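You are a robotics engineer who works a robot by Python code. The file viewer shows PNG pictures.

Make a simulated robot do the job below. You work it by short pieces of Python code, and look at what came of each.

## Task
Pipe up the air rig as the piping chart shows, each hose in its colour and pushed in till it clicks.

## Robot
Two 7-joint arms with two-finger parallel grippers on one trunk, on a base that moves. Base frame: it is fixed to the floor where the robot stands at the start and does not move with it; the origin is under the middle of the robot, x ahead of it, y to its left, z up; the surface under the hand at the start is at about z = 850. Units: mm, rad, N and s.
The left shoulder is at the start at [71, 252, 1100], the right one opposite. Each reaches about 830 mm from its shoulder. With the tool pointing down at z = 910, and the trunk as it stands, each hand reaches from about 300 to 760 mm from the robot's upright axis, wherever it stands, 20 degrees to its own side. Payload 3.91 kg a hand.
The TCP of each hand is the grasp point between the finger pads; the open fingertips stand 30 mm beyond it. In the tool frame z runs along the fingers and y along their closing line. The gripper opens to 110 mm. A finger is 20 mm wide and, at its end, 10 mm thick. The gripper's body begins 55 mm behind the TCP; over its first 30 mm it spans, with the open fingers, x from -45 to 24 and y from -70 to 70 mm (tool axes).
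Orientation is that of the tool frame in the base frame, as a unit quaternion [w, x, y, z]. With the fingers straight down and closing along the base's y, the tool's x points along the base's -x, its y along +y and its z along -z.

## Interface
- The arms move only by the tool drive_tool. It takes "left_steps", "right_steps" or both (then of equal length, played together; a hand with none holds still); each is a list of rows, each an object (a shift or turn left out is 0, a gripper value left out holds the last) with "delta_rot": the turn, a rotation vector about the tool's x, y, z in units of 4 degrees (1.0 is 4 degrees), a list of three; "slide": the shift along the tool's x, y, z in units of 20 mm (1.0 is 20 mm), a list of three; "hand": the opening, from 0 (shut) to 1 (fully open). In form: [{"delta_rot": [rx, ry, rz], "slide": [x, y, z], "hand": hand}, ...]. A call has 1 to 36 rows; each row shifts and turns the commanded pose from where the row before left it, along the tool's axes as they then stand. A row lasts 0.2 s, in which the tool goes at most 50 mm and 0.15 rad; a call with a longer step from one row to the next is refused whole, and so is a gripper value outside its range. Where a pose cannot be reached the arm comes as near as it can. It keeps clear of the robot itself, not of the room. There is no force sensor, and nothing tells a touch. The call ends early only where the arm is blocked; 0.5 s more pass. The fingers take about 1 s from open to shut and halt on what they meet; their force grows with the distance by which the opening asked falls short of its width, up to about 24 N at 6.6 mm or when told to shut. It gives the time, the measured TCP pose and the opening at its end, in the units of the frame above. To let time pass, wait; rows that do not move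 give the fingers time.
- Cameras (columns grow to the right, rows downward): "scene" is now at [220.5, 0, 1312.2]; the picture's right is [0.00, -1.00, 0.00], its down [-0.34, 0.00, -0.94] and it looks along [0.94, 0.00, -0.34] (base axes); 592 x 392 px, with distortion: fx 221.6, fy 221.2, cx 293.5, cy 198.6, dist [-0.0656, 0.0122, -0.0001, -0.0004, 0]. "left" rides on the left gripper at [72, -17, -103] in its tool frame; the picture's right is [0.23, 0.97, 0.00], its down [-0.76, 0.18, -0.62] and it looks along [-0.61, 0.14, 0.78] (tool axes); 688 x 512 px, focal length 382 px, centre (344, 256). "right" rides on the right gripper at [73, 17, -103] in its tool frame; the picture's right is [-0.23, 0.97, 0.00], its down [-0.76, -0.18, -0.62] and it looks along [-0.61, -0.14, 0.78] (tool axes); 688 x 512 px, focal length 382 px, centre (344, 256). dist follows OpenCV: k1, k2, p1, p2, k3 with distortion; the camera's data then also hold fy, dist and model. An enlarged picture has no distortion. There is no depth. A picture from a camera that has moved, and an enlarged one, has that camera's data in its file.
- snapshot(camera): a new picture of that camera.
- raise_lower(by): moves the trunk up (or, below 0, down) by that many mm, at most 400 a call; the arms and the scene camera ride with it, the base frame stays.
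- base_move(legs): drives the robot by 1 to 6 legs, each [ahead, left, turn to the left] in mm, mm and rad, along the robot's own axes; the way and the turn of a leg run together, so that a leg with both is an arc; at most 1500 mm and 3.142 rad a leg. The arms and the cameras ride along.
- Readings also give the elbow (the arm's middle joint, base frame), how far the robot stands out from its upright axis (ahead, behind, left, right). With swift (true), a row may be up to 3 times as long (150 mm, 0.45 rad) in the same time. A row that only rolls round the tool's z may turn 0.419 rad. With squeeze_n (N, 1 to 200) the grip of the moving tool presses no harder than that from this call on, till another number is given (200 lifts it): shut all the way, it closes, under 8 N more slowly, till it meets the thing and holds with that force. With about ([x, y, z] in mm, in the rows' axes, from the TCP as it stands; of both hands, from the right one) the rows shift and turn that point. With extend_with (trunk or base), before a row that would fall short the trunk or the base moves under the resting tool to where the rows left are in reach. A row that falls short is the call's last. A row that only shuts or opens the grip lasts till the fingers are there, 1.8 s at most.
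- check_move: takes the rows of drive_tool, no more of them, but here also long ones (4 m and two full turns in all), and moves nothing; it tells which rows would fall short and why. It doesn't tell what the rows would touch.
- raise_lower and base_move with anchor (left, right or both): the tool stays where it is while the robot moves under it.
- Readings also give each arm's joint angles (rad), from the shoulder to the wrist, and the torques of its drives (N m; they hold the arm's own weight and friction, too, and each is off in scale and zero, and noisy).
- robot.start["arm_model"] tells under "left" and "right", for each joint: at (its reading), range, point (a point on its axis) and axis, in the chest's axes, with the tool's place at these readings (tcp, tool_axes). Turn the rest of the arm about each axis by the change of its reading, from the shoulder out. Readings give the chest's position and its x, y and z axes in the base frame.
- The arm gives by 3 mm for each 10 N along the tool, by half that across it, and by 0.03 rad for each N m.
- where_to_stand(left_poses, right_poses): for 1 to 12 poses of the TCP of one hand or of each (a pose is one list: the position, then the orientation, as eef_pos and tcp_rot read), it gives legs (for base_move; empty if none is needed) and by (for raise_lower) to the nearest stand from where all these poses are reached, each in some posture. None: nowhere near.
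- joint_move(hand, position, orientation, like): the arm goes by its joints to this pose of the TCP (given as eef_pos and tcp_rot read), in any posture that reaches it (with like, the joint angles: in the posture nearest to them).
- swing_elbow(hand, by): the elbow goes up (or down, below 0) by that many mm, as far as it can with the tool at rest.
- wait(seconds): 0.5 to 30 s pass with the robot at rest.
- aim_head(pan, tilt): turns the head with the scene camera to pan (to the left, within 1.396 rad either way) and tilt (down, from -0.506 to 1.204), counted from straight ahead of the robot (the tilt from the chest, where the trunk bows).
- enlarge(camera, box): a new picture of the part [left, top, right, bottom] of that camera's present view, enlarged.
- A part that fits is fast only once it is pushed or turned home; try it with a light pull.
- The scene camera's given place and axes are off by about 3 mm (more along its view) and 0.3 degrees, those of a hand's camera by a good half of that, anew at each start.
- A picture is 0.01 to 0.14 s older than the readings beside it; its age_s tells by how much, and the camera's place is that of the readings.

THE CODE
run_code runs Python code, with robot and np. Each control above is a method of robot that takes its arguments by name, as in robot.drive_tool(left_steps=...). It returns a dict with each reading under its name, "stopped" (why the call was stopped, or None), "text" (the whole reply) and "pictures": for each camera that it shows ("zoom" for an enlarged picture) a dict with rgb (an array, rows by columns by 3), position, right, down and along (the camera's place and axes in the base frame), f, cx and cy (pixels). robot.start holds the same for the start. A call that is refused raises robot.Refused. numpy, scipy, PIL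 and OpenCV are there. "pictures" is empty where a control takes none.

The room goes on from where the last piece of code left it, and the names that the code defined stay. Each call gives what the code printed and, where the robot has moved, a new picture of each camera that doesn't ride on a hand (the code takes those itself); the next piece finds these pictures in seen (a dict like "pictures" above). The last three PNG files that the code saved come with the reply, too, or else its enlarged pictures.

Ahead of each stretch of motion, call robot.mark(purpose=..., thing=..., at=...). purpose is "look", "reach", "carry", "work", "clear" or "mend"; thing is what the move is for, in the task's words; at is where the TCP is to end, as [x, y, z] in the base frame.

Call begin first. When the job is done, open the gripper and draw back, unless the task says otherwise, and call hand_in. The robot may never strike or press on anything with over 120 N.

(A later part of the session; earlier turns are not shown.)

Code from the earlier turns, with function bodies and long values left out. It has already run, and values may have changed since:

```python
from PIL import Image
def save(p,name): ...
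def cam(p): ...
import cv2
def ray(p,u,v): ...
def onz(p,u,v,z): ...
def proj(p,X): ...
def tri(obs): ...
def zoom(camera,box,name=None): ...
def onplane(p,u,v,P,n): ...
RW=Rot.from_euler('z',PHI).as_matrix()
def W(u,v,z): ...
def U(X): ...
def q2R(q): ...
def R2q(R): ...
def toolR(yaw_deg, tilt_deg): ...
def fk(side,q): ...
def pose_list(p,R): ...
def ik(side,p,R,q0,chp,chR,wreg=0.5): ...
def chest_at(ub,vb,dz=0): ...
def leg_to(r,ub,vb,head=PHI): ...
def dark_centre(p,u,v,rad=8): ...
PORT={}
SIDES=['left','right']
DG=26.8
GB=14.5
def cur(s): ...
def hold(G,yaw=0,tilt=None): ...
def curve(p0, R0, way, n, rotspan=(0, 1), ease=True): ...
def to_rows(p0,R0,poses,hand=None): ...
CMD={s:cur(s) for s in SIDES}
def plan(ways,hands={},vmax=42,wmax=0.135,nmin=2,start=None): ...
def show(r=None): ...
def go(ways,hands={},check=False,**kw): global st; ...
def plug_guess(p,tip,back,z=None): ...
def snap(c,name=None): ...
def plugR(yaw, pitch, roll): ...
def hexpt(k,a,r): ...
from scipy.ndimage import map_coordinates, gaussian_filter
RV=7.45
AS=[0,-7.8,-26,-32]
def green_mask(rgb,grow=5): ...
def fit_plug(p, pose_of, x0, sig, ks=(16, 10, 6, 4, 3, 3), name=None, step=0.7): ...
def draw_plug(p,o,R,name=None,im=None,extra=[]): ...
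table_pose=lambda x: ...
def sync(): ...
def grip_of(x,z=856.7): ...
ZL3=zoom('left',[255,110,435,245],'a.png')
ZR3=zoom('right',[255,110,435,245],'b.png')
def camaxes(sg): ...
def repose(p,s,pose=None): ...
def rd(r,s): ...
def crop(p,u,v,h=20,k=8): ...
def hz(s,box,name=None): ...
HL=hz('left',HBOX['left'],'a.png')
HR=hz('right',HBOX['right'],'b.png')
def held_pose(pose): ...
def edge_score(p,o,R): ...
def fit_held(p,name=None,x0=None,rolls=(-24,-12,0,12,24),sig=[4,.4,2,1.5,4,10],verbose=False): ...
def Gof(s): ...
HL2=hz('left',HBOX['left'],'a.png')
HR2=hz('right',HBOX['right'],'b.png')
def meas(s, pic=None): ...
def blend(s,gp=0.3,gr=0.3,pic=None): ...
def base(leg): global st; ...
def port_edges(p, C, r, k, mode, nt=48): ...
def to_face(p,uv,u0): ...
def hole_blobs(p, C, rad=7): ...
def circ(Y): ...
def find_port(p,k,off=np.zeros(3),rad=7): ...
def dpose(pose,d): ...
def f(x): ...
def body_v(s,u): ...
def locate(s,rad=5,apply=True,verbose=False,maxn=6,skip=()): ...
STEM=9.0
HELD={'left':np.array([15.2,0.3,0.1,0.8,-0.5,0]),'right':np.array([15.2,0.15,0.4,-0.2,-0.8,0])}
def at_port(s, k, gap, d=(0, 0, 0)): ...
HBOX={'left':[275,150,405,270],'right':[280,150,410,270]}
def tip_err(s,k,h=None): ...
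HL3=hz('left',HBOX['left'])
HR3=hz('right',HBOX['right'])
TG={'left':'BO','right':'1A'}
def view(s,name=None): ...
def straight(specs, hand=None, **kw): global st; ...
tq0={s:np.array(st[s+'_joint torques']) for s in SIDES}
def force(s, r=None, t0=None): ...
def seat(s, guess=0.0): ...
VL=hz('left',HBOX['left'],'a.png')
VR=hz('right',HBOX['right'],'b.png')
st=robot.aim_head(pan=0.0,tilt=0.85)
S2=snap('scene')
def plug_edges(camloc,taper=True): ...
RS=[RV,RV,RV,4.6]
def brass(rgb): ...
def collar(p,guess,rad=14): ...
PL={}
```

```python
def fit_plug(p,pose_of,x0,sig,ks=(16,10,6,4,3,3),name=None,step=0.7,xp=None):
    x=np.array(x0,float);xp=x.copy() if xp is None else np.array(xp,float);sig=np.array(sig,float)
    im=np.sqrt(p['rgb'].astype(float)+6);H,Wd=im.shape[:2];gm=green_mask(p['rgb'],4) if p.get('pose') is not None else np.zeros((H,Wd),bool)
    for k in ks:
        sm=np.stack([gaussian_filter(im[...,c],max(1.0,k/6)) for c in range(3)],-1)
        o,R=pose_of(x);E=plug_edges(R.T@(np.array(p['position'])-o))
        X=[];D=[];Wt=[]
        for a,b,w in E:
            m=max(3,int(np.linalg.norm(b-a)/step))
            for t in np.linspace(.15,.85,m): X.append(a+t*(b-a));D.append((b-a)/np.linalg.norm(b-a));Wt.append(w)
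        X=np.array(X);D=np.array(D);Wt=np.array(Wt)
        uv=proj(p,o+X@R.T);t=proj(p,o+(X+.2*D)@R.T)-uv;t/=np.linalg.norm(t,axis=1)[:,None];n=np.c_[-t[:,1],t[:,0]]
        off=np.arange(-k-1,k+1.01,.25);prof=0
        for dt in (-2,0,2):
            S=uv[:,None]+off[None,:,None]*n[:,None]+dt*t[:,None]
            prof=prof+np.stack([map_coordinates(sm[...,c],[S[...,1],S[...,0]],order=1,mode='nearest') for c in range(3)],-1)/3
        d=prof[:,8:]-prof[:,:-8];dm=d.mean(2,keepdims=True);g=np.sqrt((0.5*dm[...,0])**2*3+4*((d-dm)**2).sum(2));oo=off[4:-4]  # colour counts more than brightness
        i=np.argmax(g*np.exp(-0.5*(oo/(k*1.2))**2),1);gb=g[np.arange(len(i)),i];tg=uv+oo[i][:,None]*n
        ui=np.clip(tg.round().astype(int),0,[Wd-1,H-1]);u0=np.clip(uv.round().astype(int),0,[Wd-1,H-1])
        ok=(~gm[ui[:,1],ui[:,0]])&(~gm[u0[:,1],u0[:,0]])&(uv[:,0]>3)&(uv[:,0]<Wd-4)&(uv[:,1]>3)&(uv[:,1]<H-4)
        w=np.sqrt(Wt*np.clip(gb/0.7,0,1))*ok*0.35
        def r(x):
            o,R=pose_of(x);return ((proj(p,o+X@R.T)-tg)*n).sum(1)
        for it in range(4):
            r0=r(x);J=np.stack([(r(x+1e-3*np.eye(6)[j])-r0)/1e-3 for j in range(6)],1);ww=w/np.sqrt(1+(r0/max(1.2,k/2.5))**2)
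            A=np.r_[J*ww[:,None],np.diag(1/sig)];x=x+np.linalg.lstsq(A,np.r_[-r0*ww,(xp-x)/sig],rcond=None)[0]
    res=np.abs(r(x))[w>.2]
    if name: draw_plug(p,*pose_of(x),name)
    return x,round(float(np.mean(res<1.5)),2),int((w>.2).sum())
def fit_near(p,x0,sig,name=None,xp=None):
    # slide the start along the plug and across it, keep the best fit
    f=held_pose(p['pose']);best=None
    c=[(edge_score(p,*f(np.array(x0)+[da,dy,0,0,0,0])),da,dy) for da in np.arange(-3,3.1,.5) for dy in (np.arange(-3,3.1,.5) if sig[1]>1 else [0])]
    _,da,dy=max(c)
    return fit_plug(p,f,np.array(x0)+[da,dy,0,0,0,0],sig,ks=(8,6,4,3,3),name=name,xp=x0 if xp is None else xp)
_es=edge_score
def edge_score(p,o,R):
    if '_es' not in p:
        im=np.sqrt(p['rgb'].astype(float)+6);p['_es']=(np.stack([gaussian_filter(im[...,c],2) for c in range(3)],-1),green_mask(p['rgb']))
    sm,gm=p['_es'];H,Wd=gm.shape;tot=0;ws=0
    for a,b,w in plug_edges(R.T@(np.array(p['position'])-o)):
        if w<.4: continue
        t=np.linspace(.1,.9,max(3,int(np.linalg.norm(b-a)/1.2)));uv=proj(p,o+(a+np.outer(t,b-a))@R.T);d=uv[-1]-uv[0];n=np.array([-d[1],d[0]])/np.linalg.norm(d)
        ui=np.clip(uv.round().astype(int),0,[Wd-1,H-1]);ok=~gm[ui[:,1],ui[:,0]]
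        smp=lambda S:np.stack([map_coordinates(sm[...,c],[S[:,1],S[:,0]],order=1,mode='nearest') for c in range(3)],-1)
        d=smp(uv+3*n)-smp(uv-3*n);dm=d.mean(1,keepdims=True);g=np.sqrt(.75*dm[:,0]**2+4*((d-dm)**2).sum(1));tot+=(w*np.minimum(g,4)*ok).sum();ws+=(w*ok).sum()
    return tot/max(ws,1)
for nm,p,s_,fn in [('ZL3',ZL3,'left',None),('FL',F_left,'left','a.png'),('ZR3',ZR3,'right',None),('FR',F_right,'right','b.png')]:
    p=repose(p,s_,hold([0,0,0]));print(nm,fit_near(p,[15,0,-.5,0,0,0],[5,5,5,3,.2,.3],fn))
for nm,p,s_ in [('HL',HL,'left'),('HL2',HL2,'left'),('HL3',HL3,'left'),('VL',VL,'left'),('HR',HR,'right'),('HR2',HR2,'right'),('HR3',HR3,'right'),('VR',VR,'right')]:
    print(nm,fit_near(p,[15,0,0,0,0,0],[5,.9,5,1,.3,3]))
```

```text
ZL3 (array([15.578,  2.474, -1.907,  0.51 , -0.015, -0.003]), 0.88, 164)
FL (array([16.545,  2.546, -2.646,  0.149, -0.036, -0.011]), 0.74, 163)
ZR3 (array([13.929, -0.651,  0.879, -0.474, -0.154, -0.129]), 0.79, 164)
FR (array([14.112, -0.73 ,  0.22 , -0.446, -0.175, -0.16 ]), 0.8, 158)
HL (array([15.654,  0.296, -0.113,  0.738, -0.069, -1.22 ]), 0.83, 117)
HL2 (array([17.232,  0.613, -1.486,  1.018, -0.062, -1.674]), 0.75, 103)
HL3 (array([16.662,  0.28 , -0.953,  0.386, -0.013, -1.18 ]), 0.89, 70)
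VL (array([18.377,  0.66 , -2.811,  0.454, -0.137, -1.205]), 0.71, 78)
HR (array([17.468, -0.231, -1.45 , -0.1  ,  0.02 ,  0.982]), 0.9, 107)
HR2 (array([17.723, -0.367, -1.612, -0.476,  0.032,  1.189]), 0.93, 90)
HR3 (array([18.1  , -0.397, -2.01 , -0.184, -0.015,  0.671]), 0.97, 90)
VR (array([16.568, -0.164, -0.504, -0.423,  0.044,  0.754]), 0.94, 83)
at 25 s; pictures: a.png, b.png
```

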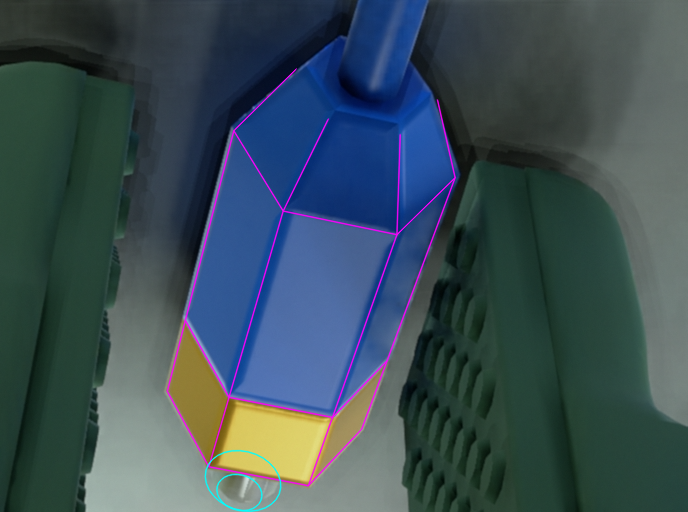

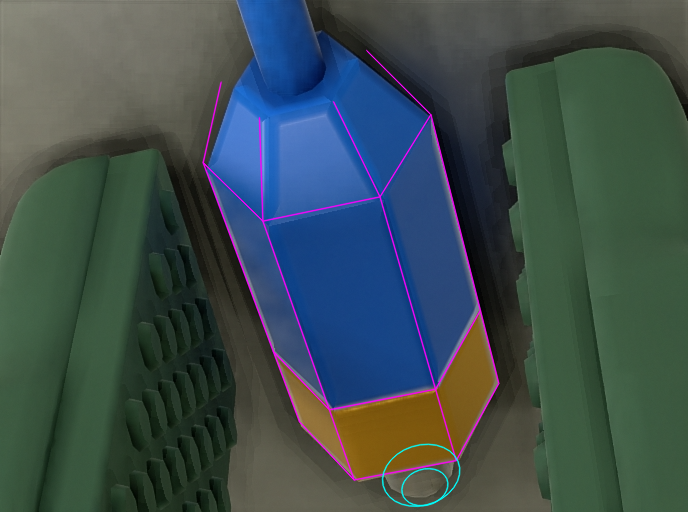

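```python
RS=[RV,RV,RV,4.2]
HOV=55
def hover_pose(nm,s): x=PL[nm,s];return hold(grip_of(x,856+HOV),x[3])
def release_rows(sides):
    # ease the pull and open just enough to clear the plug
    rows={}
    for s in sides:
        tgt=at_port(s,TG[s],0.5);rows[s+'_steps']=to_rows(*CMD[s],[tgt])+[{'hand':0.2}];CMD[s]=tgt
    return rows
def leave_to(nm,via=None):
    global st
    robot.mark(purpose="clear",thing="let go of the latched plugs",at=[float(x) for x in CMD['right'][0]+W(-15,0,35)])
    rows=release_rows(SIDES)
    up={s:(CMD[s][0]+W(-8,0,26),CMD[s][1]) for s in SIDES}
    for s in SIDES:
        rows[s+'_steps']+=to_rows(*CMD[s],[(CMD[s][0]+W(-2,0,9),CMD[s][1]),up[s]]);CMD[s]=up[s]
    st=robot.drive_tool(**rows);show()
def to_hover(nm,what,check=False):
    ways={}
    for s in SIDES:
        h=hover_pose(nm,s);G0=Gof(s);G1=grip_of(PL[nm,s],856+HOV);mid=G0+(G1-G0)*[.4,.25,0];mid[2]=max(G0[2],G1[2])+22;mid[0]=min(mid[0],770)
        ways[s]=[hold(mid,PL[nm,s][3]*.2),h]
    if not check: robot.mark(purpose="reach",thing=what,at=[float(x) for x in hold(grip_of(PL[nm,'right']),PL[nm,'right'][3])[0]])
    go(ways,check=check)
leave_to('A')
CL=hz('left',[250,60,450,210],'a.png');CR=hz('right',[240,60,440,210],'b.png')
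to_hover('A','black hose',check=True)
```

```text
left G [799.8 551.4 915.4] err [ 1.21 -0.24 -0.09] [0.01 0.06 0.14] w 21.9 q [ 2.21  0.25 -1.73  1.11  1.53 -1.33  0.87]
right G [799.4 381.4 916.2] err [0.65 0.86 1.02] [ 0.07 -0.32  0.3 ] w 21.8 q [ 2.2   0.21 -1.7   1.09 -1.64  1.34 -2.25]
t 26.5 stopped None
15 rows: every row is in reach
at 27 s; pictures: scene, a.png, b.png
```

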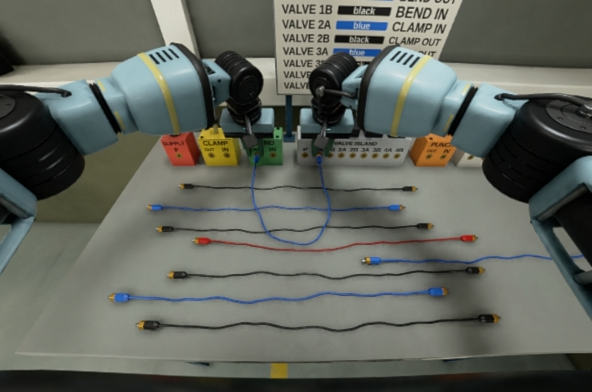

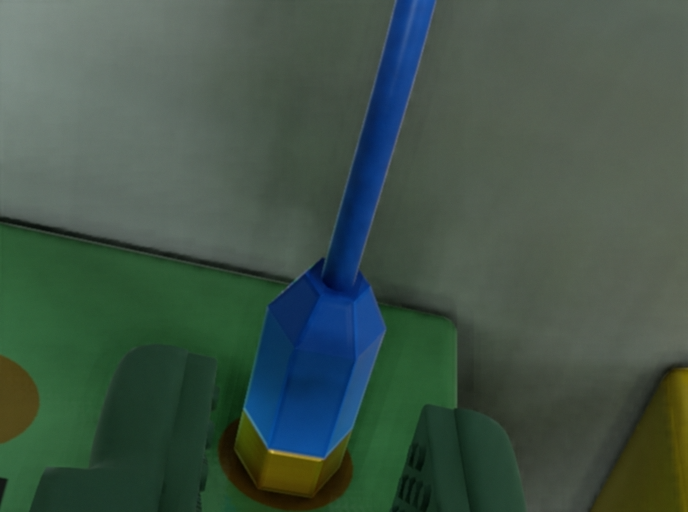

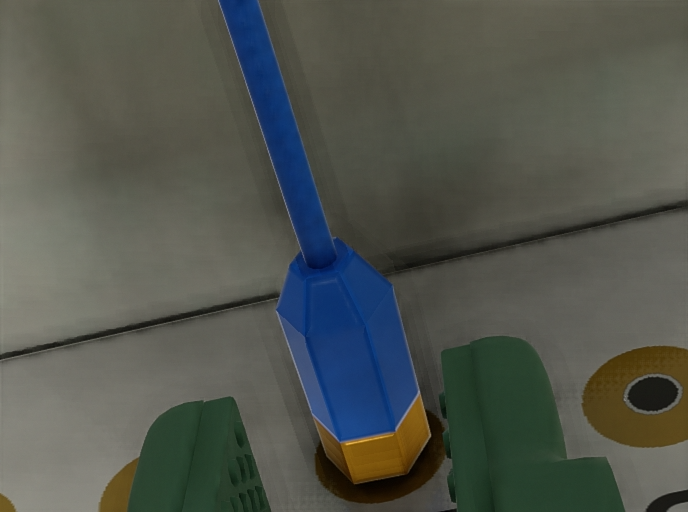

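```python
def seated_gap(s,k,name=None,p=None):
    if p is None:
        c=proj(repose(snap(s),s),W(*(PORT[k]+[-10,0,0])));c=np.clip(c,[62,47],[626,465]);p=hz(s,[c[0]-62,c[1]-47,c[0]+62,c[1]+47])
    f=lambda x:(W(*(PORT[k]+x[:3])),RW@plugR(*x[3:]))
    _,a=max((edge_score(p,*f(np.array([a,0,0,0,0,0]))),a) for a in np.arange(-6,2,.4))
    x,q_,n_=fit_plug(p,f,[a,0,0,0,0,0],[5,.5,.05,1.5,1.5,5],ks=(8,6,4,3,3))
    if name:
        im=draw_plug(p,*f(x));C=PORT[k]
        c=proj(p,np.array([W(C[0],C[1]+9.5*np.cos(t),C[2]+9.5*np.sin(t)) for t in np.linspace(0,2*np.pi,40)]));cv2.polylines(im,[(c*16).astype(np.int32)],True,(255,60,60),1,cv2.LINE_AA,4)
        Image.fromarray(im).save(name)
    print(s,k,'gap',round(-x[0],2),x[1:].round(2),q_);return -x[0]
for s_,nm in [('left','a.png'),('right','b.png')]:
    locate(s_);seated_gap(s_,TG[s_],nm)
```

```text
left ports ['BI', 'CI', 'CO', 'P'] shift [ 0.05 -0.38  0.17 -0.02 -0.   -0.05] res 0.5
left BO gap -0.36 [ 0.12  0.   -0.56 -1.66 -1.64] 0.91
right ports ['P', '2A', '2B', 'BI', '3A', '3B'] shift [-0.48  0.54  1.13  0.01 -0.    0.06] res 0.1
right 1A gap 0.61 [ 0.   -0.    0.99  1.64  2.74] 0.85
at 27 s; pictures: a.png, b.png
```

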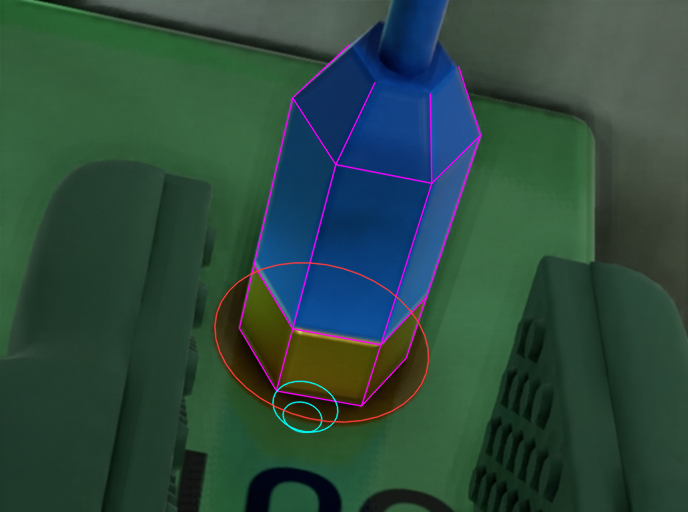

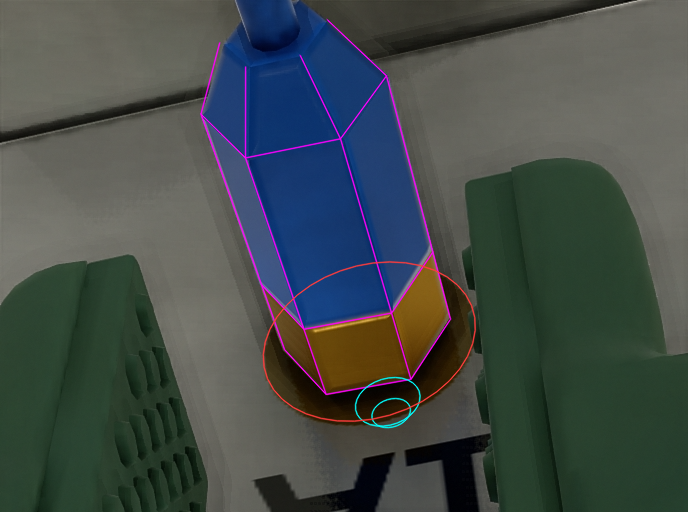

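```python
to_hover('A','black hose, both plugs')
def look_plug(nm,s,name=None):
    x0=PL[nm,s];full=repose(snap(s),s);c=proj(full,W(*grip_of(x0,856.5)));c=np.clip(c,[80,60],[608,452])
    p=hz(s,[c[0]-80,c[1]-60,c[0]+80,c[1]+60]);a=np.array([np.cos(np.radians(x0[3])),np.sin(np.radians(x0[3])),0])
    col=collar(p,x0[:3]-4*a,16);g=np.r_[col[:2]+3*a[:2],856.5,x0[3],0,0]
    b=np.array([-a[1],a[0],0])
    g=max((np.r_[g[:3]+da*a+db*b,g[3]+dy,0,0] for da in np.arange(-3,3.1,.75) for db in (-1.5,-.75,0,.75,1.5) for dy in (-4,0,4)),key=lambda x:edge_score(p,*table_pose(x)))
    x,q_,n_=fit_plug(p,table_pose,g,[5,5,.02,5,.1,.3],ks=(8,6,4,3,3),name=name)
    xf=fit_plug(p,table_pose,x,[5,5,5,5,.1,.3],ks=(4,3,3))[0]
    print(nm,s,x[:4].round(2),'was',x0[:4].round(1),q_,'free z',xf[2].round(1));PL[nm,s]=x;return p
for s_,fn in [('left','a.png'),('right','b.png')]:
    print(blend(s_,.35,.2));look_plug('A',s_,fn)
```

```text
left G [732.4 739.5 910.8] err [ 1.04  1.24 -0.19] [0.04 0.06 0.49] w 21.9 q [ 2.3   0.57 -1.86  1.32  1.58 -1.62  2.27]
right G [724.  148.4 910.8] err [ 3.75 -2.12 -0.19] [-0.1  -0.04  0.27] w 21.8 q [ 2.28  0.63 -1.83  1.36 -1.59  1.64 -0.86]
t 29.9 stopped None
(array([ 0.7,  1.2, -0.1]), array([ 0.04, -0.  ,  0.39]))
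A left [733.33 748.96 856.5   89.92] was [732.  752.8 856.5  88. ] 0.66 free z 853.3
(array([ 3.2, -1.7,  0. ]), array([-0.11, -0.04,  0.28]))
A right [723.12 129.86 856.5  -91.15] was [719.9 136.1 856.5 -91. ] 0.68 free z 854.8
at 30 s; pictures: scene, a.png, b.png
```

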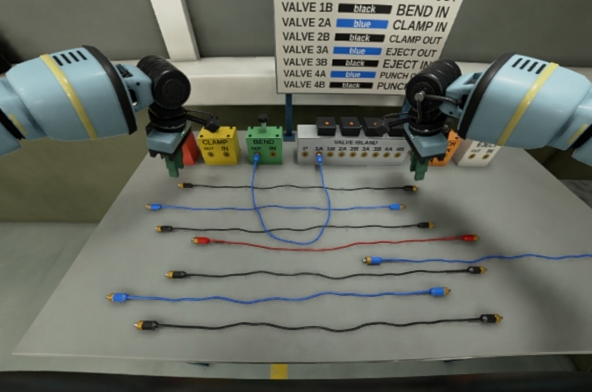

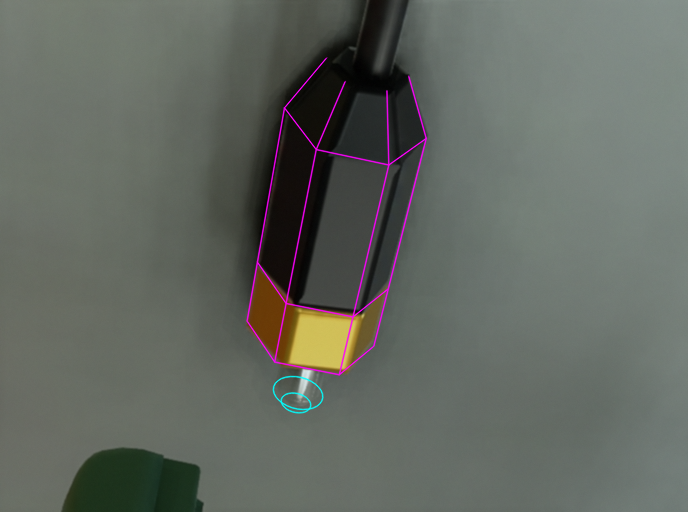

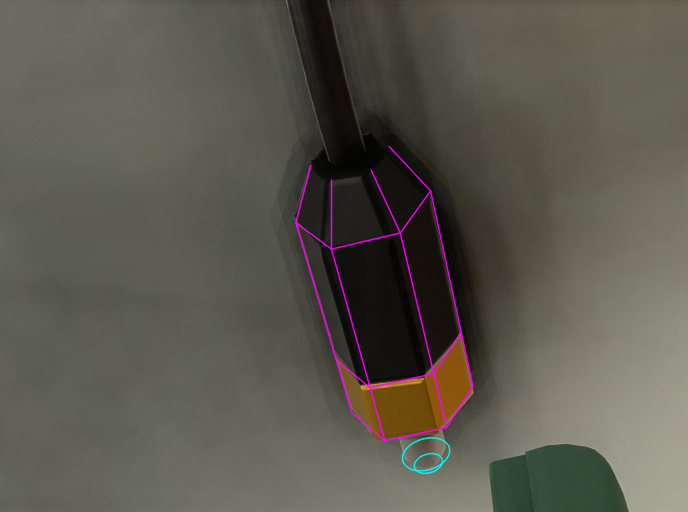

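```python
GBOX={'left':[280,140,420,245],'right':[272,140,412,245]}
def descend(nm,z=855.8):
    global tq0
    tq0={s:np.array(st[s+'_joint torques']) for s in SIDES}
    go({s:[hold(grip_of(PL[nm,s],z),PL[nm,s][3])] for s in SIDES},vmax=20)
    out={}
    for s,fn in [('left','a.png'),('right','b.png')]:
        p=hz(s,GBOX[s]);x,q_,n_=fit_near(p,[GB,0,0.5,0,0,0],[5,5,3,3,.2,2],fn);m=meas(s,p)
        print(s,'plug in grip frame',x.round(2),q_,'reading z',U(m[0]+m[1][:,2]*DG)[2].round(1),'force',force(s));out[s]=x
    return out
pre=descend('A')
```

```text
left G [731.9 733.4 856. ] err [-1.47 -1.09  0.21] [ 0.11 -0.04  0.03] w 21.9 q [ 2.2   0.55 -1.87  1.3   1.53 -1.54  2.32]
right G [725.2 143.4 855.7] err [ 1.69 -0.82 -0.09] [-0.27 -0.05  0.53] w 21.8 q [ 2.2   0.63 -1.85  1.34 -1.64  1.55 -0.85]
t 31.1 stopped None
left plug in grip frame [15.97 -0.35  0.44 -0.27 -0.06 -5.97] 0.85 reading z 855.5 force [ 0.  -0.9 -2. ]
right plug in grip frame [13.83  0.12  0.26 -0.18 -0.1   5.26] 0.84 reading z 856.5 force [-0.   0.6 -0.6]
at 31 s; pictures: scene, a.png, b.png
```

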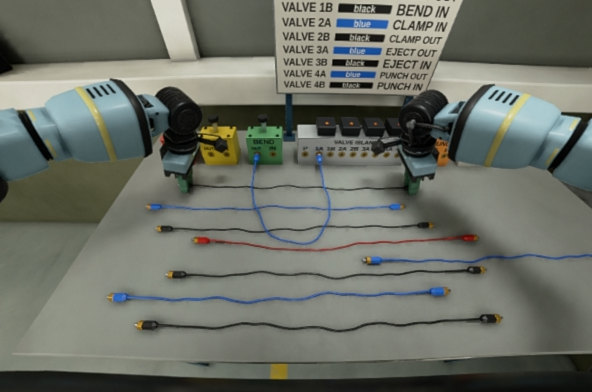

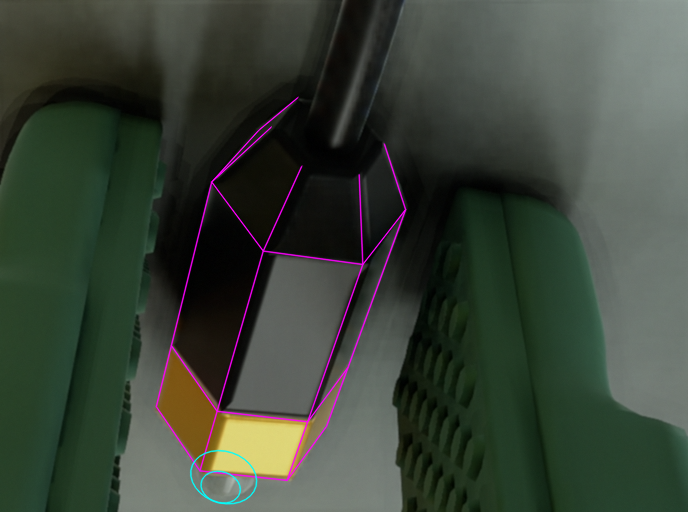

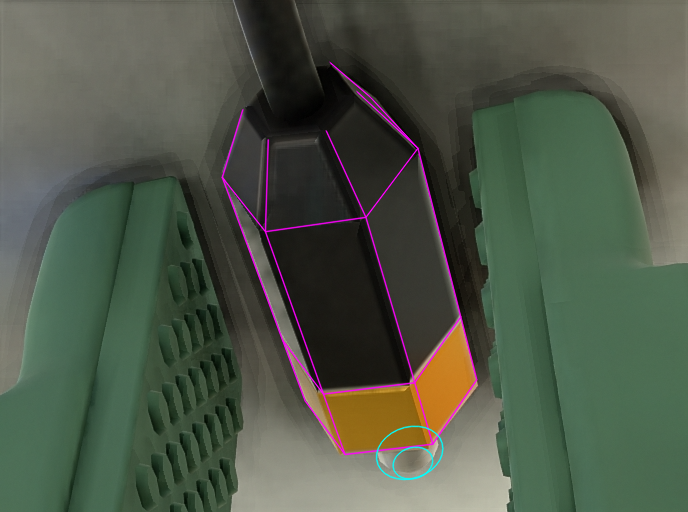

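```python
def shut(pre,zs=None):
    global st
    st=robot.drive_tool(left_steps=[{'hand':0.}],right_steps=[{'hand':0.}]);show()
    for s,fn in [('left','a.png'),('right','b.png')]:
        p=hz(s,GBOX[s]);z=(zs or {}).get(s,0.5)
        x,q_,n_=fit_near(p,[pre[s][0]-(z-pre[s][2])*1.07,0.2 if s=='left' else 0,z,0,0,pre[s][5]],[3,.3,.03,.7,.5,5],fn)
        xf=fit_plug(p,held_pose(p['pose']),x,[5,.5,5,1,.3,5],ks=(4,3,3))[0]
        print(s,'held',x.round(2),q_,'free z',xf[2].round(1));HELD[s]=x;REF[s]=p
REF={}
shut(pre)
```

```text
left G [731.7 733.2 856. ] err [-1.61 -1.33  0.21] [ 0.11 -0.02 -0.13] w 14.4 q [ 2.2   0.55 -1.87  1.3   1.53 -1.55  2.32]
right G [725.1 143.7 855.6] err [ 1.61 -0.54 -0.19] [-0.27 -0.05  0.53] w 14.1 q [ 2.2   0.63 -1.85  1.34 -1.64  1.55 -0.85]
t 31.7 stopped None
left held [16.1   0.1   0.5   0.13  0.13 -4.64] 0.94 free z 0.9
right held [14.18 -0.09  0.5  -0.15 -0.52  6.14] 0.93 free z 0.1
at 32 s; pictures: scene, a.png, b.png
```

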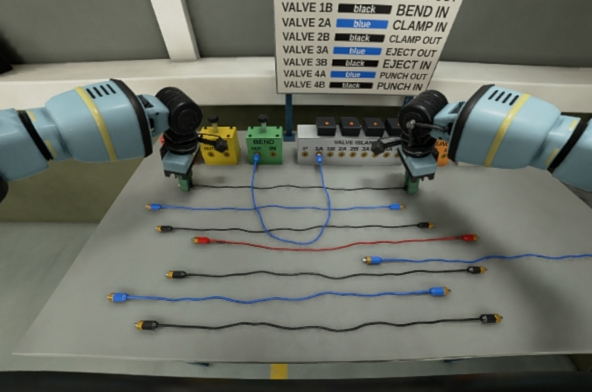

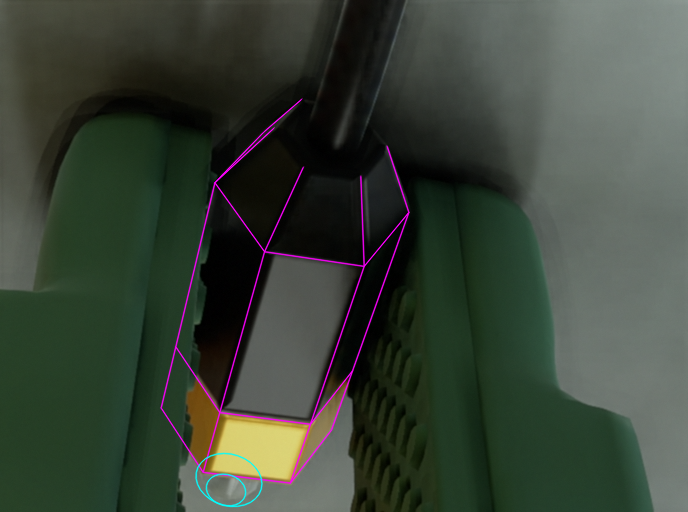

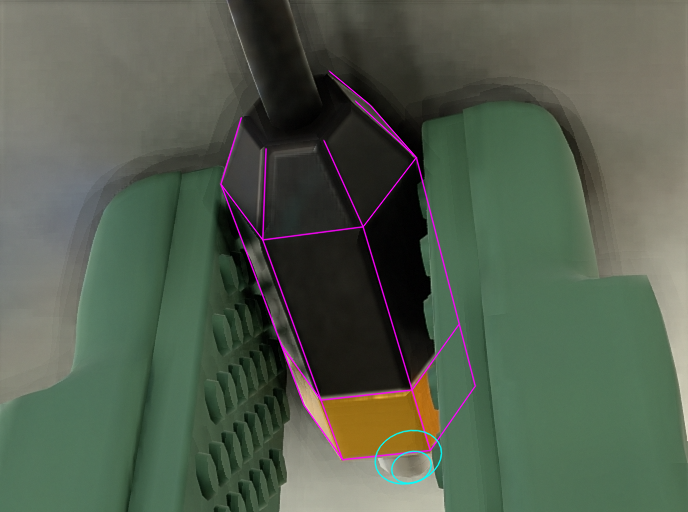

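```python
TG={'left':'BI','right':'1B'}
def lift_ways(nm,ub,vc,half,z):
    ways={}
    for s,sg in [('left',1),('right',-1)]:
        G0=Gof(s);y0=PL[nm,s][3]
        ways[s]=[hold(G0+[-5,-sg*10,35],y0-sg*12),hold([ub,vc+sg*half,z],0)]
    return ways
ways=lift_ways('A',660,430,150,1000)
go(ways,check=True)
robot.mark(purpose="carry",thing="black hose to VALVE 1B and BEND IN",at=[float(x) for x in at_port('right','1B',12)[0]])
go(ways)
```

```text
15 rows: every row is in reach
left G [660.  579.5 998.9] err [-0.02 -0.47 -1.09] [-0.02  0.03 -0.07] w 14.3 q [ 2.44  0.56 -1.68  1.79  1.63 -1.5   1.23]
right G [ 662.6  277.8 1000.1] err [ 2.41 -2.16  0.01] [-0.16 -0.33  0.48] w 14.1 q [ 2.43  0.7  -1.67  1.84 -1.53  1.51 -2.02]
t 35.2 stopped None
at 35 s; pictures: scene
```

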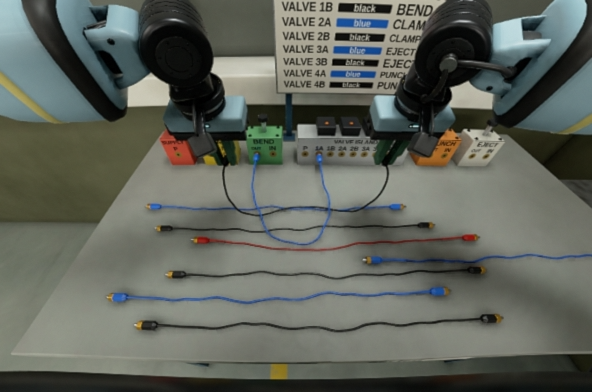

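```python
zoom('scene',[205,145,405,275],'a.png');save(snap('left'),'b.png');save(snap('right'),'c.png')
```

```text
at 35 s; pictures: a.png, b.png, c.png
```

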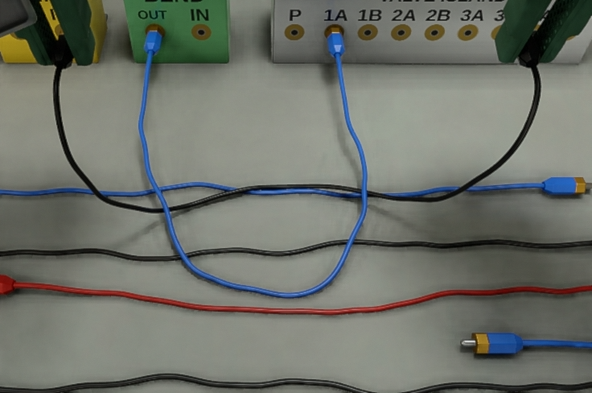

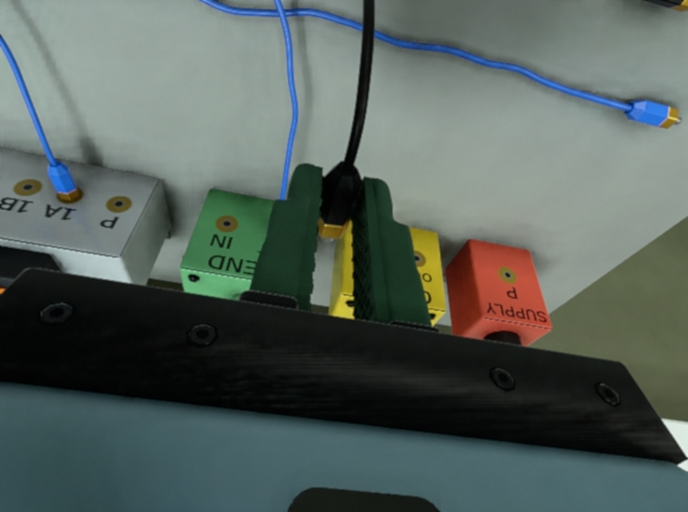

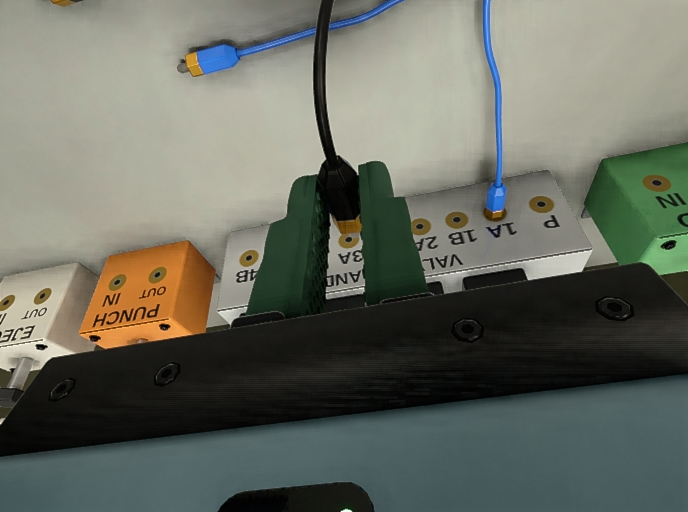

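```python
USED={'1A','BO'}
for s_ in SIDES: locate(s_,rad=7,skip=USED)
def approach(gap=13,check=False,up=32,back=48):
    go({s:[at_port(s,TG[s],back,(0,0,up)),at_port(s,TG[s],gap+9,(0,0,2)),at_port(s,TG[s],gap)] for s in SIDES},vmax=34,check=check)
def recheck(s,name=None):
    p=hz(s,GBOX[s]);x,q_,n_=fit_plug(p,held_pose(p['pose']),HELD[s],[3,.3,.03,.7,.5,5],ks=(8,6,4,3,3),name=name)
    print(s,'held now',x.round(2),q_,'change',(x-HELD[s]).round(2));return x,p
approach()
for s_,fn in [('left','a.png'),('right','b.png')]:
    locate(s_,skip=USED);recheck(s_,fn);print(tip_err(s_,TG[s_]))
```

```text
left ports ['BI', 'P', 'SUP', '1B'] shift [-1.73 -0.14 -0.69  0.14  0.   -0.24] res 0.1
right ports ['3A', '2A', '1B', '4B', 'P', 'PO'] shift [ 1.22 -2.31  0.58 -0.19 -0.    0.24] res 0.5
left G [796.  508.1 890.7] err [2.74 0.42 1.46] [-0.01 -0.21  0.18] w 14.3 q [ 2.18  0.14 -1.73  1.04  1.51 -1.32  0.92]
right G [795.6 351.4 888.2] err [ 0.36  2.69 -0.89] [-0.08 -0.14  0.11] w 14.1 q [ 2.17  0.29 -1.72  1.16 -1.66  1.31 -2.25]
t 37.2 stopped None
left ports ['P', 'CI', 'CO'] shift [ 0.99  0.67  1.53  0.06 -0.   -0.12] res 0.1
left held now [15.84  0.16  0.5  -0.09  0.04 -4.  ] 1.0 change [-0.26  0.06 -0.   -0.23 -0.09  0.64]
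(array([-3.01,  0.62,  1.53]), array([-0.12,  0.  ]))
right ports ['2B', 'P', '3A', '3B', '4A'] shift [-0.7   2.26 -1.01 -0.06  0.   -0.07] res 0.1
right held now [14.14 -0.14  0.5  -0.45 -0.7   5.98] 0.87 change [-0.04 -0.05 -0.   -0.3  -0.18 -0.16]
(array([-4.7 ,  2.23, -1.01]), array([-0.07, -0.  ]))
at 37 s; pictures: scene, a.png, b.png
```

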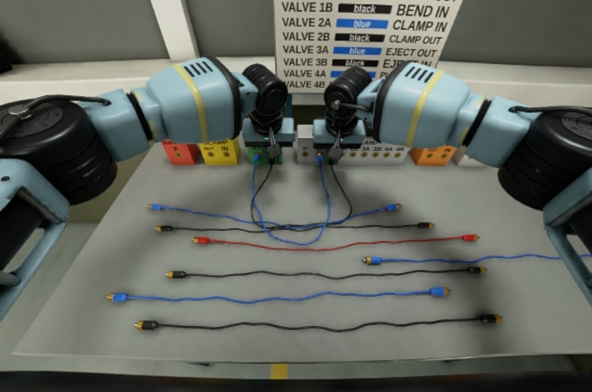

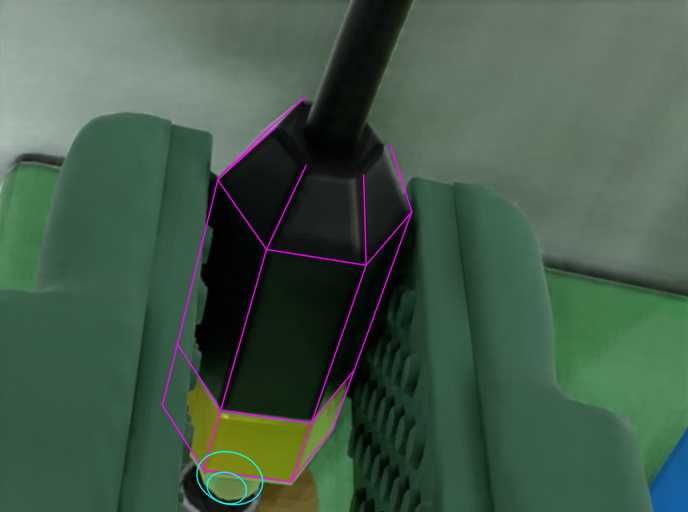

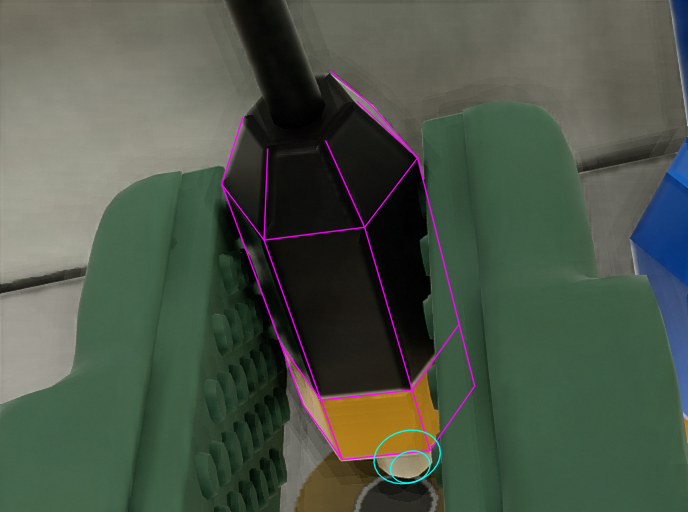

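```python
robot.mark(purpose="work",thing="push black hose into VALVE 1B and BEND IN",at=[float(x) for x in at_port('right','1B',0)[0]])
straight({s:[at_port(s,TG[s],g) for g in (11.5,10.5)] for s in SIDES})
E={}
for s_ in SIDES: locate(s_,skip=USED);E[s_]=tip_err(s_,TG[s_])[0];print(E[s_])
tq0={s:np.array(st[s+'_joint torques']) for s in SIDES}
def seat(s,guess=0.):
    keep=CMD[s];CMD[s]=at_port(s,TG[s],guess)
    import io,contextlib
    with contextlib.redirect_stdout(io.StringIO()): d=locate(s,rad=7,skip=USED|{TG[s]})
    e=tip_err(s,TG[s])[0];true=CMD[s];CMD[s]=keep
    print('  ',s,'collar gap',None if d is None else round(STEM-e[0],2),'off',e[1:],'force',force(s));return STEM-e[0],true
if max(np.abs(E[s][1:]).max() for s in SIDES)<1.3:
    g={s:5. for s in SIDES}
    for stage in [(9.5,7,4),(2,0.5),(-1,-2.5),(-4,-5.5),(-7,-8.5)]:
        straight({s:[at_port(s,TG[s],x) for x in stage] for s in SIDES});print('commanded gap',stage[-1])
        for s_ in SIDES: g[s_]=seat(s_,g[s_]-1)[0]
        if max(g.values())>7.5: break
VL=hz('left',HBOX['left'],'a.png');VR=hz('right',HBOX['right'],'b.png')
```

```text
left G [798.  507.7 888.9] err [ 2.34 -0.03 -0.34] [0.1  0.05 0.78] w 14.3 q [ 2.17  0.13 -1.73  1.02  1.51 -1.32  0.92]
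right G [798.  348.2 890.2] err [ 0.33 -0.56  1.11] [ 0.03 -0.13  0.12] w 14.1 q [ 2.17  0.29 -1.72  1.15 -1.66  1.31 -2.26]
t 38.2 stopped None
left ports ['P', 'CI', 'CO'] shift [ 0.4  -0.3  -0.05  0.05  0.   -0.02] res 0.0
[-1.1  -0.31 -0.04]
right ports ['2B', 'P', '3A', '3B', '4A'] shift [-0.58 -0.43  0.36 -0.03 -0.   -0.07] res 0.1
[-2.08 -0.46  0.36]
left G [802.5 507.2 888.7] err [ 0.37 -0.62 -0.54] [0.22 0.18 0.68] w 14.3 q [ 2.17  0.12 -1.73  0.98  1.52 -1.33  0.89]
right G [803.8 347.8 889.2] err [-0.14 -0.94  0.21] [-0.04  0.43  0.11] w 14.1 q [ 2.17  0.26 -1.72  1.1  -1.65  1.32 -2.29]
t 39.0 stopped None
commanded gap 4
   left collar gap 6.52 off [ 0.6  -0.34] force [ 4.8 -1.6 -1.2]
   right collar gap 6.16 off [-0.11 -0.3 ] force [4.5 1.  1.9]
left G [803.9 507.8 888.8] err [-1.65  0.   -0.44] [0.2  0.29 0.68] w 14.3 q [ 2.16  0.11 -1.73  0.95  1.52 -1.33  0.87]
right G [805.9 349.8 889. ] err [-1.39  1.04  0.01] [-0.09  0.67  0.24] w 14.1 q [ 2.16  0.26 -1.71  1.07 -1.64  1.32 -2.31]
t 39.7 stopped None
commanded gap 0.5
   left collar gap 4.69 off [ 0.32 -0.52] force [ 8.1 -2.1 -2.4]
   right collar gap 4.6 off [-0.11 -0.28] force [ 7.8 -0.2  1.9]
left G [804.1 506.9 888.1] err [-4.28 -0.93 -1.04] [0.25 0.66 0.81] w 14.3 q [ 2.16  0.1  -1.72  0.93  1.52 -1.34  0.86]
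right G [808.2 348.8 889.2] err [-2.06  0.14  0.21] [-0.21  0.77  0.11] w 14.1 q [ 2.16  0.25 -1.71  1.05 -1.64  1.32 -2.32]
t 40.4 stopped None
commanded gap -2.5
   left collar gap 3.15 off [ 0.74 -0.28] force [12.5 -3.2 -2.8]
   right collar gap 1.65 off [-0.11 -0.25] force [8.6 1.1 2.1]
left G [810.1 507.6 887.8] err [-1.42 -0.32 -1.34] [0.49 0.46 0.96] w 14.3 q [ 2.16  0.09 -1.72  0.9   1.52 -1.33  0.85]
right G [810.1 348.9 889. ] err [-3.19  0.14  0.01] [-0.11  0.78  0.24] w 14.1 q [ 2.16  0.24 -1.71  1.03 -1.64  1.32 -2.34]
t 41.2 stopped None
commanded gap -5.5
   left collar gap 0.0 off [ 0.86 -0.26] force [11.  -4.7 -2.8]
   right collar gap -0.52 off [-0.11 -0.26] force [9.9 0.7 1.9]
left G [810.1 507.6 887.9] err [-4.33 -0.3  -1.24] [0.36 0.67 0.83] w 14.3 q [ 2.15  0.08 -1.72  0.88  1.52 -1.34  0.83]
right G [810.1 349.  889.1] err [-6.12  0.27  0.11] [-0.11  0.9   0.12] w 14.1 q [ 2.16  0.23 -1.71  1.02 -1.63  1.32 -2.34]
t 41.8 stopped None
commanded gap -8.5
   left collar gap -0.71 off [ 0.77 -0.29] force [14.6 -4.3 -2. ]
   right collar gap -0.53 off [-0.11 -0.25] force [14.8  2.6  1. ]
at 42 s; pictures: scene, a.png, b.png
```

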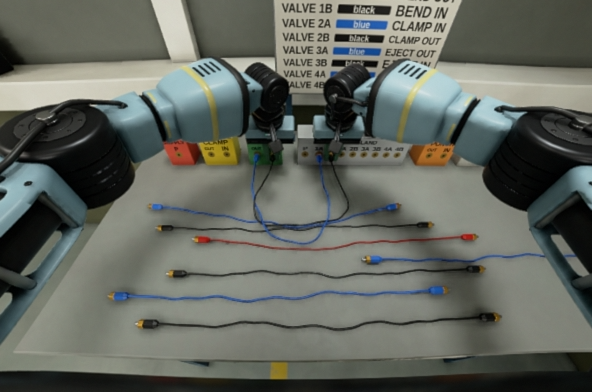

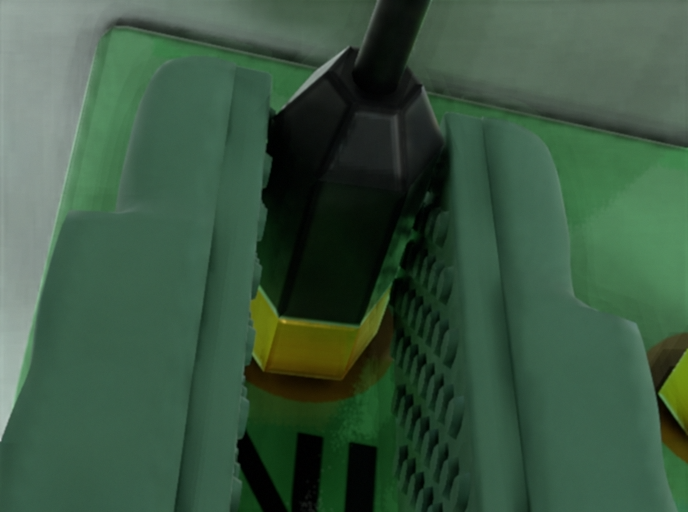

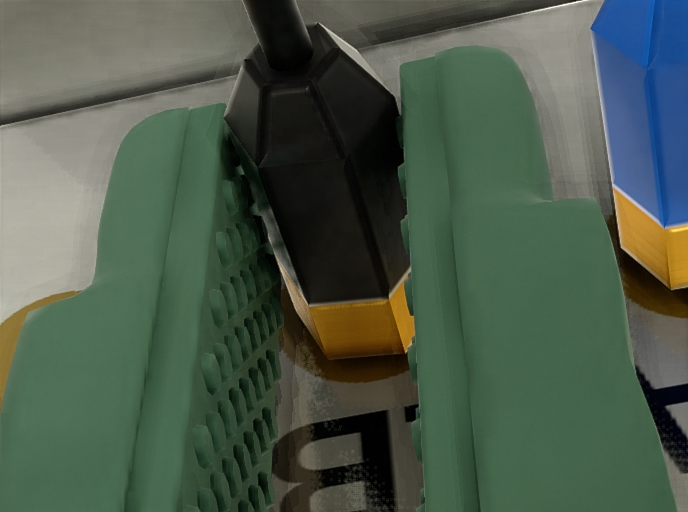

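```python
straight({s:[at_port(s,TG[s],x) for x in (-10,-11.5)] for s in SIDES})
for s_ in SIDES: seat(s_)
robot.mark(purpose="work",thing="light pull on the black hose's plugs",at=[float(x) for x in at_port('right','1B',6)[0]])
straight({s:[at_port(s,TG[s],x) for x in (-6,-1,3.4)] for s in SIDES})
for s_ in SIDES: seat(s_)
straight({s:[at_port(s,TG[s],x) for x in (5,6.5)] for s in SIDES})
for s_ in SIDES: seat(s_)
VL=hz('left',HBOX['left'],'a.png');VR=hz('right',HBOX['right'],'b.png')
```

```text
left G [810.1 507.6 888.1] err [-7.11 -0.34 -1.04] [0.44 1.03 0.73] w 14.3 q [ 2.15  0.07 -1.72  0.86  1.53 -1.34  0.82]
right G [810.1 349.  889.1] err [-8.93  0.32  0.21] [-0.25  1.22 -0.01] w 14.1 q [ 2.15  0.22 -1.71  1.   -1.63  1.33 -2.35]
t 42.7 stopped None
   left collar gap -0.71 off [ 0.86 -0.24] force [22.  -5.1 -1.6]
   right collar gap -0.55 off [-0.11 -0.25] force [20.1  2.9  1.4]
left G [810.1 507.6 887.5] err [ 7.05  0.08 -1.84] [-0.39 -0.49  0.7 ] w 14.3 q [ 2.17  0.12 -1.74  0.97  1.53 -1.3   0.89]
right G [810.  349.4 888.5] err [ 5.09  0.49 -0.59] [ 0.26 -0.44  0.5 ] w 14.1 q [ 2.16  0.27 -1.71  1.09 -1.66  1.3  -2.3 ]
t 43.7 stopped None
   left collar gap -1.05 off [ 0.38 -0.71] force [-7.4  0.6 -3.4]
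   right collar gap -0.6 off [-0.12 -0.44] force [-6.4 -1.9  1.3]
left G [805.4 508.1 887.3] err [ 5.33  0.59 -2.04] [-0.45 -0.84  0.58] w 14.3 q [ 2.17  0.13 -1.75  1.    1.52 -1.3   0.9 ]
right G [807.1 349.  889. ] err [ 5.2   0.06 -0.19] [ 0.29 -0.68  0.49] w 14.1 q [ 2.16  0.28 -1.71  1.12 -1.66  1.3  -2.29]
t 44.4 stopped None
   left collar gap 1.98 off [ 0.29 -0.76] force [-9.7  1.6 -2.5]
   right collar gap 1.6 off [-0.14 -0.49] force [-9.1 -2.8  1.6]
at 44 s; pictures: scene, a.png, b.png
```

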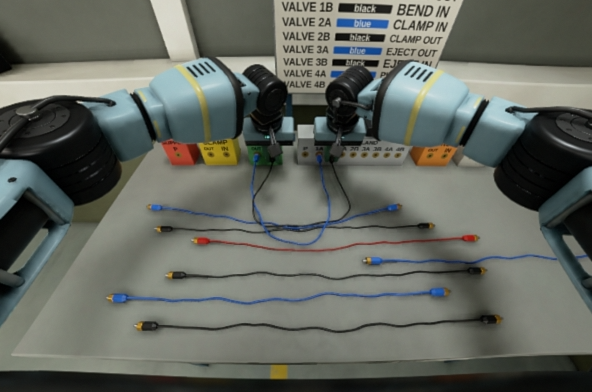

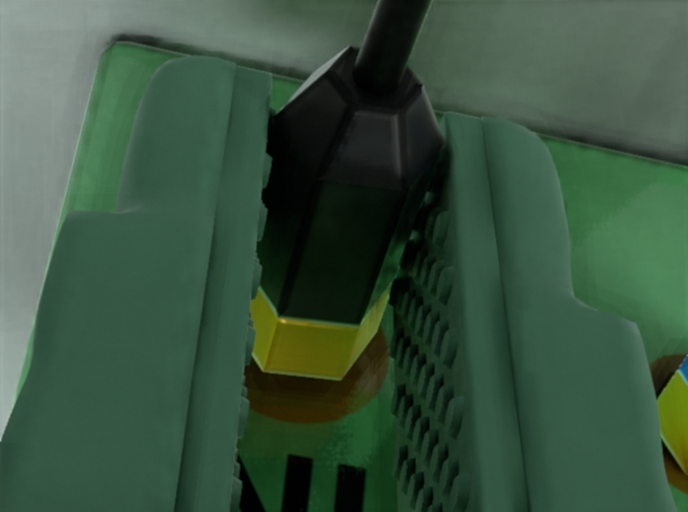

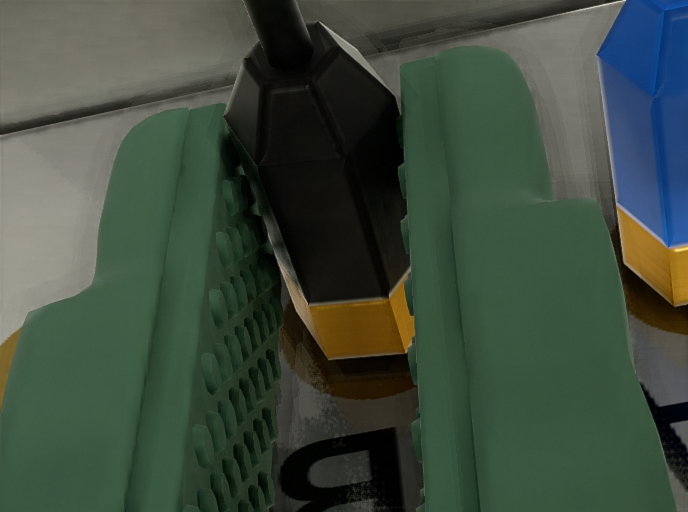

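```python
robot.mark(purpose="mend",thing="press the black hose's plugs home again",at=[float(x) for x in at_port('right','1B',0)[0]])
straight({'left':[at_port('left','BI',x) for x in (10,14,17)]})
seat('left',14)
straight({'left':[at_port('left','BI',x,(0,.3,0)) for x in (13,9,5,1,-3,-7,-10)],'right':[at_port('right','1B',x) for x in (5,3,1,-1,-4,-7,-10)]})
for s_ in SIDES: seat(s_)
for stage in [(-12,-14),(-16,-18)]:
    straight({s:[at_port(s,TG[s],x,(0,.3*(s=='left'),0)) for x in stage] for s in SIDES});print('commanded',stage[-1])
    for s_ in SIDES: seat(s_);recheck(s_)
VL=hz('left',HBOX['left'],'a.png');VR=hz('right',HBOX['right'],'b.png')
```

```text
left G [789.4 508.5 886.6] err [ 0.3   0.79 -2.64] [-0.15  0.13  0.86] w 14.3 q [ 2.18  0.16 -1.74  1.08  1.52 -1.32  0.95]
right G [806.5 348.9 887.5] err [ 4.59 -0.   -1.59] [ 0.28 -0.55  0.5 ] w 14.1 q [ 2.16  0.28 -1.71  1.11 -1.66  1.3  -2.29]
t 46.2 stopped None
   left collar gap 17.68 off [-0.23 -1.47] force [ 0.3 -0.1 -0.1]
left G [808.1 508.3 888.8] err [-7.6   0.15 -0.34] [0.2  0.99 0.81] w 14.3 q [ 2.15  0.08 -1.72  0.87  1.54 -1.34  0.83]
right G [810.2 348.6 889.7] err [-7.49 -0.22  0.71] [-0.01  1.03  0.13] w 14.1 q [ 2.15  0.23 -1.7   1.01 -1.63  1.32 -2.35]
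t 47.8 stopped None
   left collar gap -0.78 off [ 0.73 -0.42] force [15.3 -5.8 -0. ]
   right collar gap -0.6 off [-0.12 -0.3 ] force [16.9  2.1  4.2]
left G [808.2 508.2 888.9] err [-11.38   0.11  -0.14] [0.27 1.46 0.7 ] w 14.3 q [ 2.15  0.06 -1.72  0.84  1.54 -1.34  0.81]
right G [810.6 349.8 889.6] err [-10.79   1.02   0.71] [-0.11  1.6   0.25] w 14.3 q [ 2.15  0.22 -1.7   0.98 -1.62  1.33 -2.37]
t 48.4 stopped None
commanded -14
   left collar gap -0.81 off [ 0.77 -0.37] force [24.6 -6.8 -1.4]
left held now [16.2   0.2   0.5  -0.03  0.07 -4.42] 0.96 change [ 0.1   0.09  0.   -0.17 -0.06  0.22]
   right collar gap -1.22 off [-0.09 -0.28] force [23.3  3.   3.8]
right held now [13.37 -0.15  0.5  -0.51 -0.48  6.75] 0.88 change [-0.81 -0.06 -0.   -0.36  0.05  0.61]
left G [811.9 507.3 889.5] err [-11.47  -0.87   0.46] [0.46 1.85 0.63] w 14.1 q [ 2.14  0.04 -1.72  0.8   1.55 -1.35  0.78]
right G [814.2 349.9 890.4] err [-11.18   1.1    1.51] [0.   1.73 0.15] w 14.2 q [ 2.15  0.2  -1.7   0.95 -1.62  1.34 -2.39]
t 49.1 stopped None
commanded -18
   left collar gap -3.58 off [ 0.75 -0.74] force [27.7 -7.1  0. ]
left held now [15.06  0.08  0.5   0.03  0.07 -4.91] 0.85 change [-1.04 -0.03  0.   -0.1  -0.05 -0.27]
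   right collar gap -4.58 off [-0.1   0.41] force [25.6  2.4  3.2]
right held now [16.04 -0.08  0.5  -0.03 -0.46 11.5 ] 0.76 change [1.86 0.02 0.   0.13 0.06 5.36]
at 49 s; pictures: scene, a.png, b.png
```

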